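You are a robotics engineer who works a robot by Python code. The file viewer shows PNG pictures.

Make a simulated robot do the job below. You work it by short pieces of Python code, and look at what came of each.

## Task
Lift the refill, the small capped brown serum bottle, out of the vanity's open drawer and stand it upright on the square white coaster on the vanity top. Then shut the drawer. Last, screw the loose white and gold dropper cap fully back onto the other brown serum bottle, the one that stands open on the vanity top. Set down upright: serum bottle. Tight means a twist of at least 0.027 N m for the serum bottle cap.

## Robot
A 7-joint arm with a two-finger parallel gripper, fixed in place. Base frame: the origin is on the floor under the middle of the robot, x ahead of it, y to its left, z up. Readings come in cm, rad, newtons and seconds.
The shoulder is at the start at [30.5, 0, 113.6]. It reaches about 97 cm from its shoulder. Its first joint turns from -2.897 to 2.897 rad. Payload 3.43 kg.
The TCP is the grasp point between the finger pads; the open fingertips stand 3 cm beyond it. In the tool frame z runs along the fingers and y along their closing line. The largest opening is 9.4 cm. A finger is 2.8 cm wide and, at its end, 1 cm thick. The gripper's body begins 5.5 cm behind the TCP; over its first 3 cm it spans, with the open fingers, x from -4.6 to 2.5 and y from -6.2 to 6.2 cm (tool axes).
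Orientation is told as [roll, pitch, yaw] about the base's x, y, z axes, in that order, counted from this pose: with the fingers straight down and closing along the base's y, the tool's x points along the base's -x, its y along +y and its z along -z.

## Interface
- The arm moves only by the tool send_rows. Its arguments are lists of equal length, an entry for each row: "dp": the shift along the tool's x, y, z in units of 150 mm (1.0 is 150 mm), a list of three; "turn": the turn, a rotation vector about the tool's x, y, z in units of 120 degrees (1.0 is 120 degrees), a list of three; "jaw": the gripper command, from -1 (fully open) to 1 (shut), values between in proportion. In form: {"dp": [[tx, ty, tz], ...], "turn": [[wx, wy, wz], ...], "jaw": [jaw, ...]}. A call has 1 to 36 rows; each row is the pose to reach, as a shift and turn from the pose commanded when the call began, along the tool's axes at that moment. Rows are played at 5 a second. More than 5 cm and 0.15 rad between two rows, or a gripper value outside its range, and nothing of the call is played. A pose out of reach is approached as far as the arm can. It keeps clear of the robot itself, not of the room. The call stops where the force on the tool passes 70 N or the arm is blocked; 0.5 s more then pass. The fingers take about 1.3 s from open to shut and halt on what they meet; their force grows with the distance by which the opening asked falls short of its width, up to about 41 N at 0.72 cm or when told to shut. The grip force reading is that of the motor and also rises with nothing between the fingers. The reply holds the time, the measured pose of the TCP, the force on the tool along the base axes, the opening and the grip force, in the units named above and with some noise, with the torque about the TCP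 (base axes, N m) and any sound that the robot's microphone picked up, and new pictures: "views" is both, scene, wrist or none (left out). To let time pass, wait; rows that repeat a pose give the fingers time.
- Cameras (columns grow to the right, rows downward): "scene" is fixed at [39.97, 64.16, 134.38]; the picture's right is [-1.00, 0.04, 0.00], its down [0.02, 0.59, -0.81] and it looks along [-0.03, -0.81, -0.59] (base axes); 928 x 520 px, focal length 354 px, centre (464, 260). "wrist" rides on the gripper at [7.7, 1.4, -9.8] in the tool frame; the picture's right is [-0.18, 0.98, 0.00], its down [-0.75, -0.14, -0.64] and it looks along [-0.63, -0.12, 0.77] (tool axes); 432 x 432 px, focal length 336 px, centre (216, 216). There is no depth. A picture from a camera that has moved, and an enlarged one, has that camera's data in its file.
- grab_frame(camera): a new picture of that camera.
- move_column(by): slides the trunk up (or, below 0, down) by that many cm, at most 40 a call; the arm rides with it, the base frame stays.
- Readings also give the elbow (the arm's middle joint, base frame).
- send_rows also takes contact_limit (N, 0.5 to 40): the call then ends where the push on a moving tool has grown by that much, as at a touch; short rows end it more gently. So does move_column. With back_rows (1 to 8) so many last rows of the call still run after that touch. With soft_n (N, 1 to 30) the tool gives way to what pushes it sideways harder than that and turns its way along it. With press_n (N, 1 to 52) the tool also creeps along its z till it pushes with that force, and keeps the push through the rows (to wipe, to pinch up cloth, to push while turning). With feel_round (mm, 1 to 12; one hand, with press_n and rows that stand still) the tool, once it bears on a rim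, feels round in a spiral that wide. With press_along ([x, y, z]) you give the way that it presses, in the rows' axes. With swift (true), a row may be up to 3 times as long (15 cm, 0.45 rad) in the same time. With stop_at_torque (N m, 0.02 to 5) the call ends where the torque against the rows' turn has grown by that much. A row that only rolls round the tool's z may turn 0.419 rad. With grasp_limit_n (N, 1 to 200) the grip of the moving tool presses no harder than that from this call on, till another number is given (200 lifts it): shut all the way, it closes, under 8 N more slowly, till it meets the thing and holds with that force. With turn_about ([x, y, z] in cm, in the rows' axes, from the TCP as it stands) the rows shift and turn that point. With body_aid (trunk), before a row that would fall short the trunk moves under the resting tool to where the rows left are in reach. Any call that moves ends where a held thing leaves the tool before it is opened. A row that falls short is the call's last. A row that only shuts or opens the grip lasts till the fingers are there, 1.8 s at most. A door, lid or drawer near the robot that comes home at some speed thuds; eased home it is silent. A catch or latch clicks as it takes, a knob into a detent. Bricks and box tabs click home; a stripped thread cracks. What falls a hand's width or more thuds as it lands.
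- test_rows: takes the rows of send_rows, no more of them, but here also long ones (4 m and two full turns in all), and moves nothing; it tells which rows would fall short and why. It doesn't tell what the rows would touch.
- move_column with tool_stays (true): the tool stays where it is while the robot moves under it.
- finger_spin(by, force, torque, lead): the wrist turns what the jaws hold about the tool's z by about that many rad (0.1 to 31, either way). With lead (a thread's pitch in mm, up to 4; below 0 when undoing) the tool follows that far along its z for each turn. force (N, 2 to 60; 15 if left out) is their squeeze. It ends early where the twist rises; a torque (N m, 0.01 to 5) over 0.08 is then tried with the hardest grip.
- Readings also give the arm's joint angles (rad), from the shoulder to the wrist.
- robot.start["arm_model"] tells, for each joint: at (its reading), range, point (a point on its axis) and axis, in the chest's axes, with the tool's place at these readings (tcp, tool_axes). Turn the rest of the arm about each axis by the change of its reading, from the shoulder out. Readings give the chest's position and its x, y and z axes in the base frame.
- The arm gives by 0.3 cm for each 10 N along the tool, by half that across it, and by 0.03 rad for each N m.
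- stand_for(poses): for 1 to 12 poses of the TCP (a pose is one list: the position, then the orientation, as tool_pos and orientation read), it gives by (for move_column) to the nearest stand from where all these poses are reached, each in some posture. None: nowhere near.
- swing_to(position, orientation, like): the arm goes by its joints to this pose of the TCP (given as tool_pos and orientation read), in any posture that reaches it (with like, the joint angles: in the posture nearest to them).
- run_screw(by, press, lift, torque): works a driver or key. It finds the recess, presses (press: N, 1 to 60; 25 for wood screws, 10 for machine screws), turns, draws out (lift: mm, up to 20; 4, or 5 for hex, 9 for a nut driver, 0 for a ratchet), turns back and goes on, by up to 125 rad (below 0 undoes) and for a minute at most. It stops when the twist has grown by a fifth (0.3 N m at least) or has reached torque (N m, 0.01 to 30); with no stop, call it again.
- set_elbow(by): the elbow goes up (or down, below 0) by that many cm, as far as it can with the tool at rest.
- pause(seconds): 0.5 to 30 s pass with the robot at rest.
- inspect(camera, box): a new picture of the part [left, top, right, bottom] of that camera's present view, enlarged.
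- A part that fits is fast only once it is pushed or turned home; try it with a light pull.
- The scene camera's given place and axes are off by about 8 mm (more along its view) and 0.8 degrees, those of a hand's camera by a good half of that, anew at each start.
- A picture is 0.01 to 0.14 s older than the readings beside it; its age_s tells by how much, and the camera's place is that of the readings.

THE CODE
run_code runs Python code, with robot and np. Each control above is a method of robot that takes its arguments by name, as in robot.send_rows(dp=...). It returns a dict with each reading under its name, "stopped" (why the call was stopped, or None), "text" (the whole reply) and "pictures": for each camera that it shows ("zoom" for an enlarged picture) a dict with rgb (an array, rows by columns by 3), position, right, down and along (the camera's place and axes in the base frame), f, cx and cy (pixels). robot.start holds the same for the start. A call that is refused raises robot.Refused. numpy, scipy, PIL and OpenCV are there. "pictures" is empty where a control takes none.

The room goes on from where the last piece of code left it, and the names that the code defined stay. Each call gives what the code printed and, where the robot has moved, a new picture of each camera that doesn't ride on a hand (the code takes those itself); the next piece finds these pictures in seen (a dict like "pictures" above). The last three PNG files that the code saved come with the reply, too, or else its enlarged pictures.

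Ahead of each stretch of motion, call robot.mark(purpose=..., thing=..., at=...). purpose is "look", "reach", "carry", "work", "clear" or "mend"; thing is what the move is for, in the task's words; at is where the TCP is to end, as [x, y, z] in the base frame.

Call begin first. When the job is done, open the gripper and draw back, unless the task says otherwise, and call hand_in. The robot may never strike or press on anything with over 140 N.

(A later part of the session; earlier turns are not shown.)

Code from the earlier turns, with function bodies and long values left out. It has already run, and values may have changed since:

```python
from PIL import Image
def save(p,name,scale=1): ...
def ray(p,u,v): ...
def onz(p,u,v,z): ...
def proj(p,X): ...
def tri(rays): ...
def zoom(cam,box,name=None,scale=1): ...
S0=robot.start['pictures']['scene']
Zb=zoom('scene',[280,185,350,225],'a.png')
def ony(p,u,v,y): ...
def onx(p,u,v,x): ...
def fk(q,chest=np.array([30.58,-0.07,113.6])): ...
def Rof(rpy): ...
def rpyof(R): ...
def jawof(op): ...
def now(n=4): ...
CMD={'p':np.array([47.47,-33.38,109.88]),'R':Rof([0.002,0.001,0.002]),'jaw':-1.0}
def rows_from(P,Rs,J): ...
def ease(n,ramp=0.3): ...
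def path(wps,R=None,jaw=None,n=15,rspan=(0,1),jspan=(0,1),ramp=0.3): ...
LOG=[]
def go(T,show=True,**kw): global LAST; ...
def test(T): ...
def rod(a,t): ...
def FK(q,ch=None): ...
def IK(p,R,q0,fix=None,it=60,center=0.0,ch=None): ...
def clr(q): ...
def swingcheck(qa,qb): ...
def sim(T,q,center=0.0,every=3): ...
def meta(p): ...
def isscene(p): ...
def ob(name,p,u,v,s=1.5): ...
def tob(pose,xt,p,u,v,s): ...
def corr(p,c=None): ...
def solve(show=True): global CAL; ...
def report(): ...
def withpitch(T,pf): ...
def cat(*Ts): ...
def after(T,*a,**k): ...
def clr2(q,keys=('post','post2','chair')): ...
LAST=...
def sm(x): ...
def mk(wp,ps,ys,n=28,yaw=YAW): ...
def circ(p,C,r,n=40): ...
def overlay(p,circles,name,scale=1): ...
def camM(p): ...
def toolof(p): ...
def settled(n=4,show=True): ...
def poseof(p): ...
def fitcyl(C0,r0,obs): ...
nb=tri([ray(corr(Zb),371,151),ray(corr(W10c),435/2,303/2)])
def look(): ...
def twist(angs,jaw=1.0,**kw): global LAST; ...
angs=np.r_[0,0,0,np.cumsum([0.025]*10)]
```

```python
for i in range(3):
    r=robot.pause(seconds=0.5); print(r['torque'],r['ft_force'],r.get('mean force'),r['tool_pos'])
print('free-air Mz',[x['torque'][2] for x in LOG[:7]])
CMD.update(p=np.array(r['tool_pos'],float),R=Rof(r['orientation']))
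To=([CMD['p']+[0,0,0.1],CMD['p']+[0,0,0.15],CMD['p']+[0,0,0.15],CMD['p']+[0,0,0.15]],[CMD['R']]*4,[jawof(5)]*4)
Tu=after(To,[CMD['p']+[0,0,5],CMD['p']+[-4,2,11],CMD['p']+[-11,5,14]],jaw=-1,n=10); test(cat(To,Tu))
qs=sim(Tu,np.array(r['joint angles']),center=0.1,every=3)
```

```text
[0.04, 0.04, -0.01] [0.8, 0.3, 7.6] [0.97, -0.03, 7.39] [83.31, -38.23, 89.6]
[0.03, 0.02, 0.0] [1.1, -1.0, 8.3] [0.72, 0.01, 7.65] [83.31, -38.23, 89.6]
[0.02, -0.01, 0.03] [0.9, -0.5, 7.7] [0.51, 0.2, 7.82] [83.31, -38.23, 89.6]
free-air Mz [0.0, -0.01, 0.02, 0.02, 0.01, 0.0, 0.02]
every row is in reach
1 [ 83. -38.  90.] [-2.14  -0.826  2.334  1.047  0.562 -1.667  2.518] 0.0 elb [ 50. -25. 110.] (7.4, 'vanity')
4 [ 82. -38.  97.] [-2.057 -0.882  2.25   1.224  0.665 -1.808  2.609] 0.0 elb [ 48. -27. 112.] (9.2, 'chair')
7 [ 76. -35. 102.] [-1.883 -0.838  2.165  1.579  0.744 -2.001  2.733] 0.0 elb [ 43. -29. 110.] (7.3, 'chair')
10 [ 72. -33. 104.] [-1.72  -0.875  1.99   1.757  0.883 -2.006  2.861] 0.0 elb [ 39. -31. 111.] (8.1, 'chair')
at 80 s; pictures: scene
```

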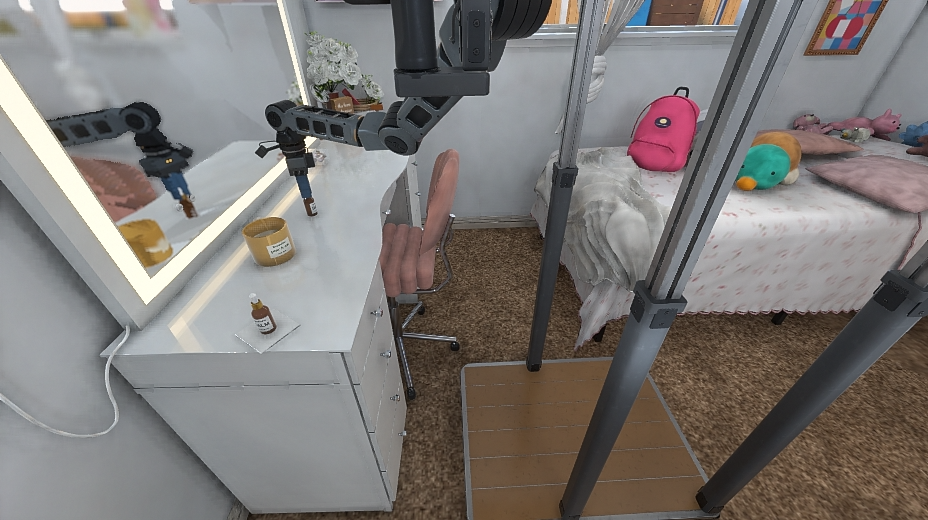

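```python
robot.mark(purpose='work',thing='dropper cap',at=[83.3,-38.2,89.55])
angs=np.r_[0,0,0,np.cumsum([0.02]*8)]
r=twist(angs,press_n=16,stop_at_torque=0.06)
W15c,Zf17=look()
```

```text
time: 84.5
tool_pos: [83.42, -38.3, 89.44]
orientation: [0.005, 0.0, -2.978]
ft_force: [0.2, -0.3, -0.1]
torque: [-0.03, -0.02, -0.03]
opening: 1.69
grip_force: 26.4
joint angles: [-2.164, -0.81, 2.388, 1.04, 0.517, -1.672, 2.639]
elbow: [50.13, -24.0, 109.86]
joints allow a turn about the tool's z of: [0.349, -5.934]
trunk travel left (down, up): [-47.1, 1.9]
chest position: [30.75, -0.11, 135.51]
chest axes: [[1.0, 0.0, -0.0015], [0.0, 1.0, 0.0006], [0.0015, -0.0006, 1.0]]
stopped in row 11: the torque grew by the amount asked; the commanded pose is now the measured one
at 84 s; pictures: scene, a.png, b.png
```

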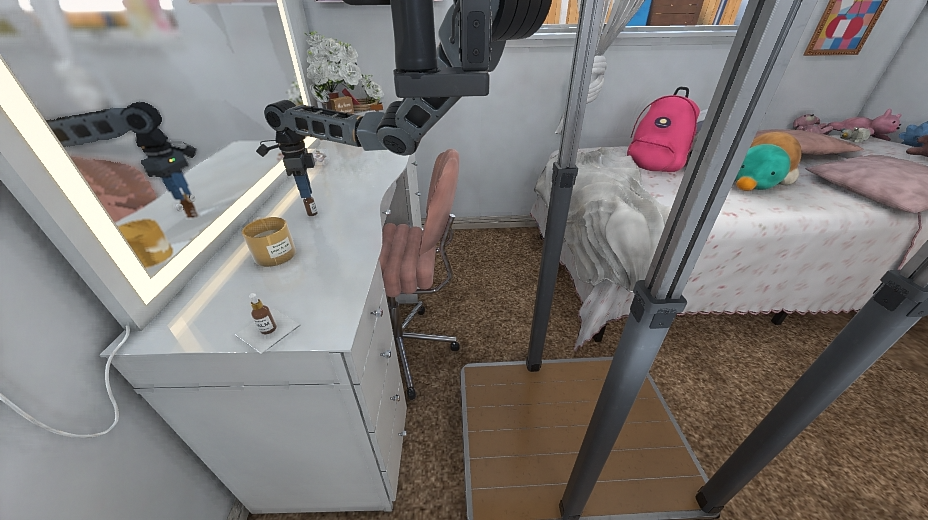

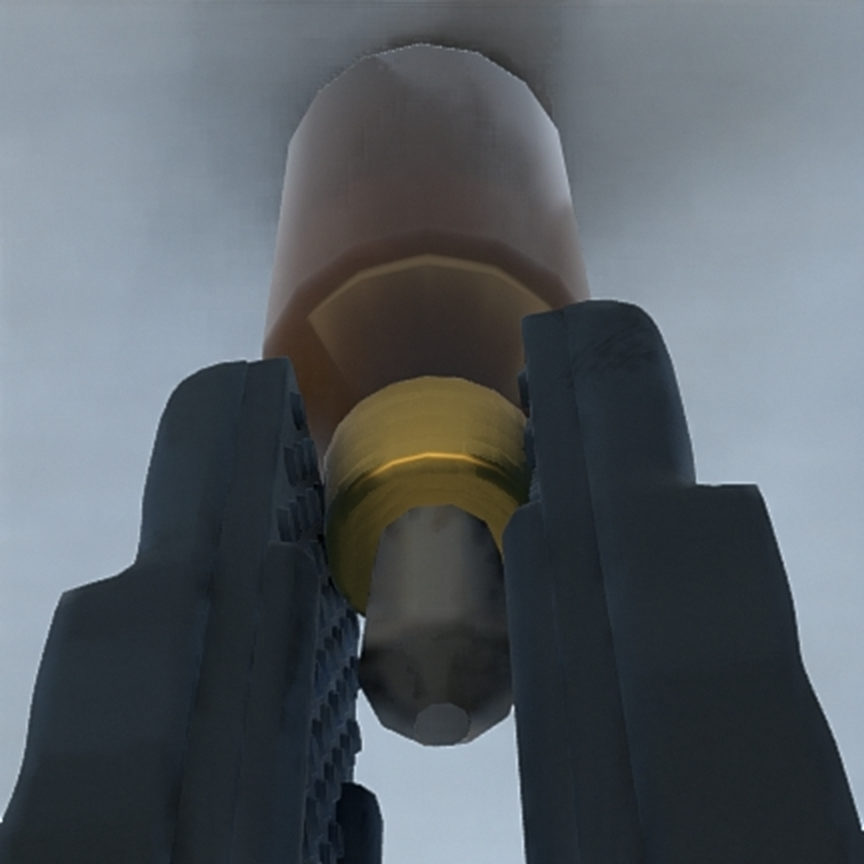

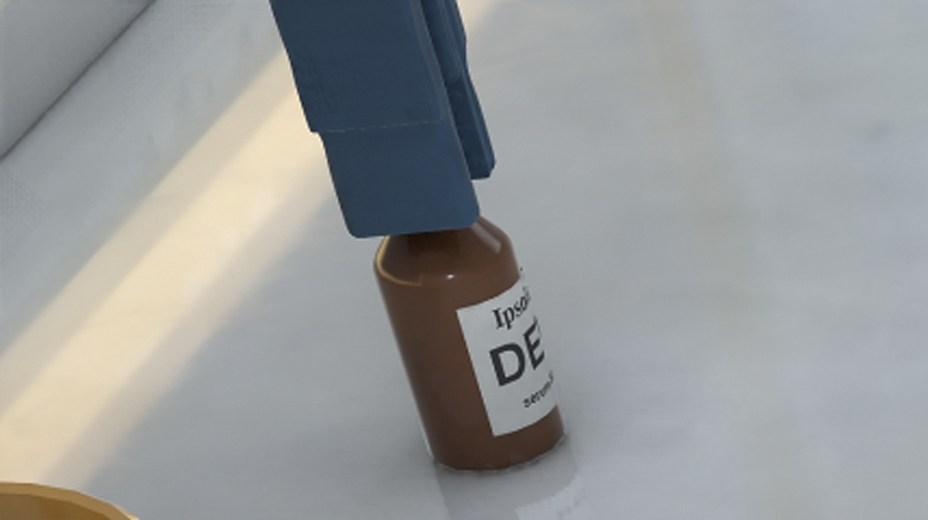

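```python
end=CMD['p']+[-8,3.5,13]
robot.mark(purpose='clear',thing='dropper cap',at=end.tolist())
To=([CMD['p'].copy()]*3,[CMD['R']]*3,[jawof(5)]*3)
Tu=after(To,[CMD['p']+[0,0,5],CMD['p']+[-3,1.3,10.5],end],jaw=-1,n=10,jspan=(0,0.6))
r=go(cat(To,Tu),views='wrist')
Ze1=zoom('scene',[275,180,345,220],'a.png'); Ze2=zoom('scene',[215,275,425,445],'b.png')
save(r['pictures']['wrist'],'w.png',2)
```

```text
time: 88.2
tool_pos: [75.39, -34.78, 102.44]
orientation: [0.003, 0.005, -2.983]
ft_force: [-0.2, 0.7, 0.7]
torque: [0.01, -0.03, 0.0]
opening: 9.39
grip_force: 0.0
joint angles: [-1.824, -0.859, 2.087, 1.63, 0.805, -1.99, 2.923]
elbow: [41.49, -29.88, 110.76]
joints allow a turn about the tool's z of: [0.0, -6.109]
trunk travel left (down, up): [-47.1, 1.9]
chest position: [30.65, -0.23, 135.56]
chest axes: [[1.0, 0.0, -0.0014], [0.0, 1.0, 0.0007], [0.0014, -0.0007, 1.0]]
stopped: None cmd [ 75.42 -34.8  102.44] [ 0.005  0.    -2.978]
at 88 s; pictures: scene, a.png, b.png, w.png
```

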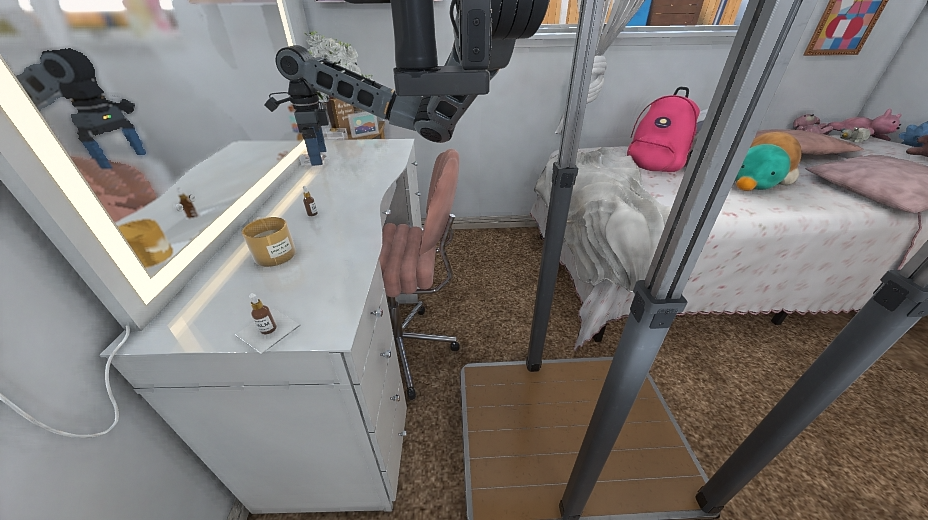

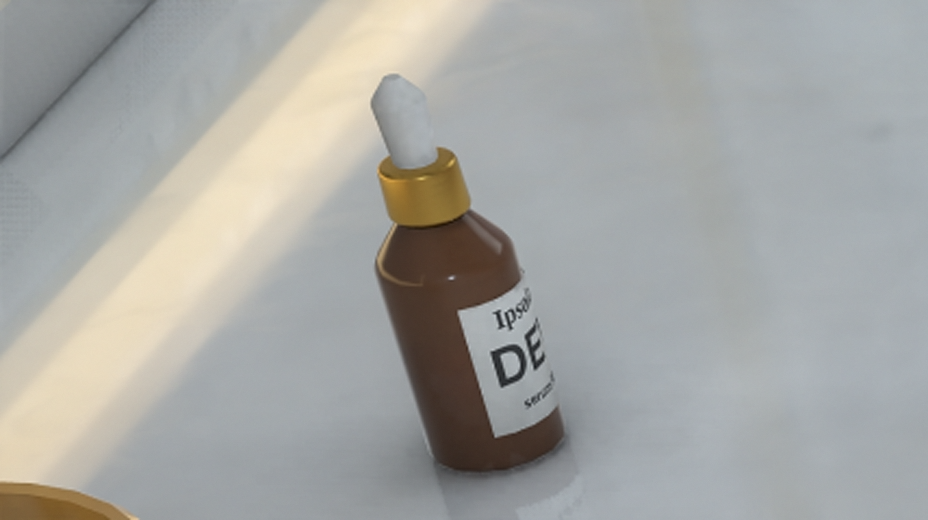

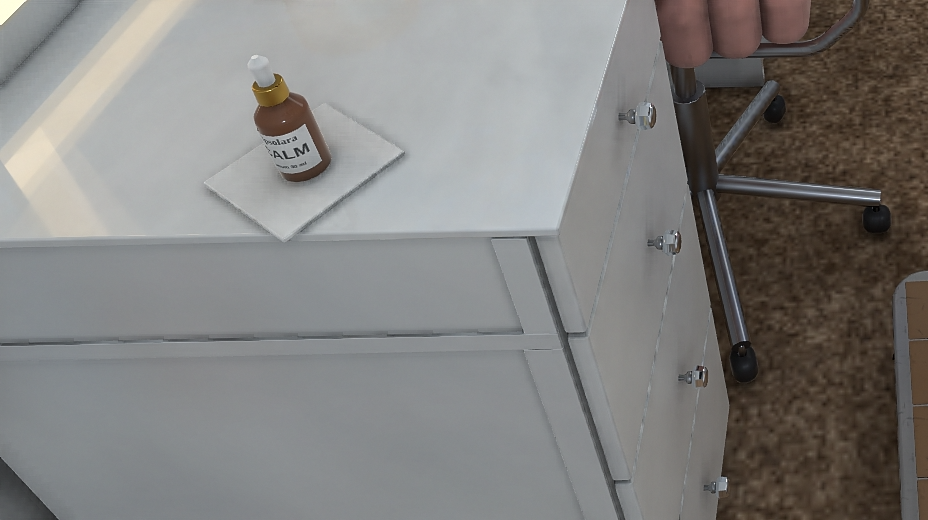

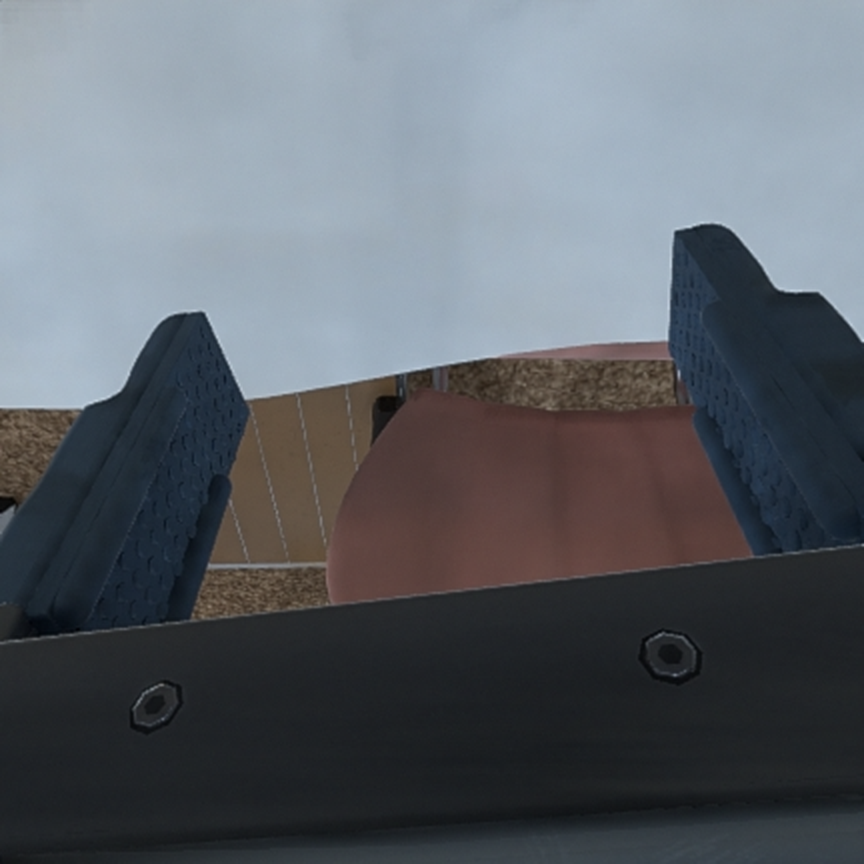

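```python
e=corr(Ze1)
print('base',onz(e,498,437,79.93),'was',onz(corr(Zb),440,375,79.93))
y=onz(e,498,437,79.93)[1]-onz(corr(Zb),440,375,79.93)[1]-38.04
print('cap top',ony(e,391,77,y),'cap bottom',ony(e,429,208,y),'shoulder top z',nb[0][2])
S1=robot.grab_frame(camera='scene')['pictures']['scene']
d=np.abs(S1['rgb'].astype(int)-S0['rgb'].astype(int)).max(2); Image.fromarray(np.clip(d*3,0,255).astype(np.uint8)).save('d.png')
print([l for x in LOG for l in x['text'].split('\n') if any(k in l.lower() for k in('sound','heard','thud','crack','click'))])
```

```text
base [ 83.365 -38.306  79.93 ] was [ 83.147 -38.141  79.93 ]
cap top [ 83.337 -38.205  89.506] cap bottom [ 83.353 -38.205  86.154] shoulder top z 86.02408352932484
[]
at 88 s; pictures: d.png
```

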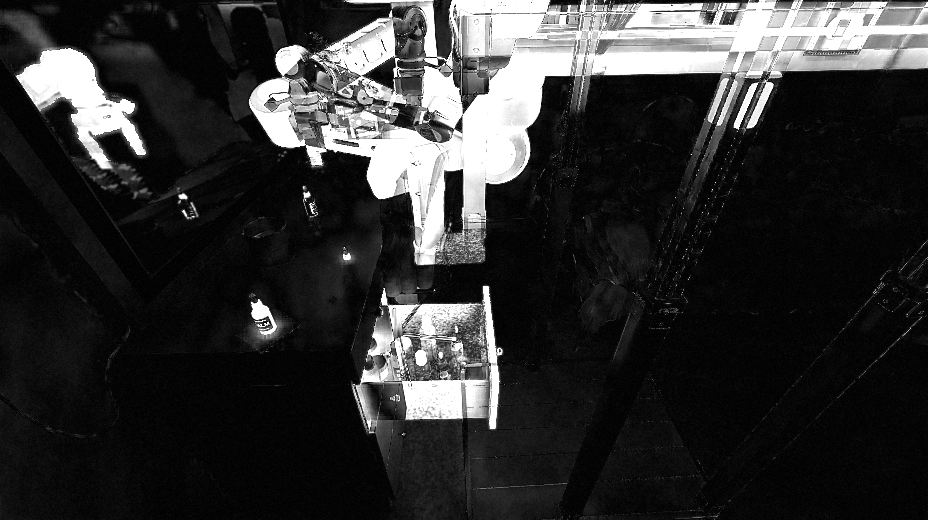

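Request:
hand_in()

```text
Handed in.
```

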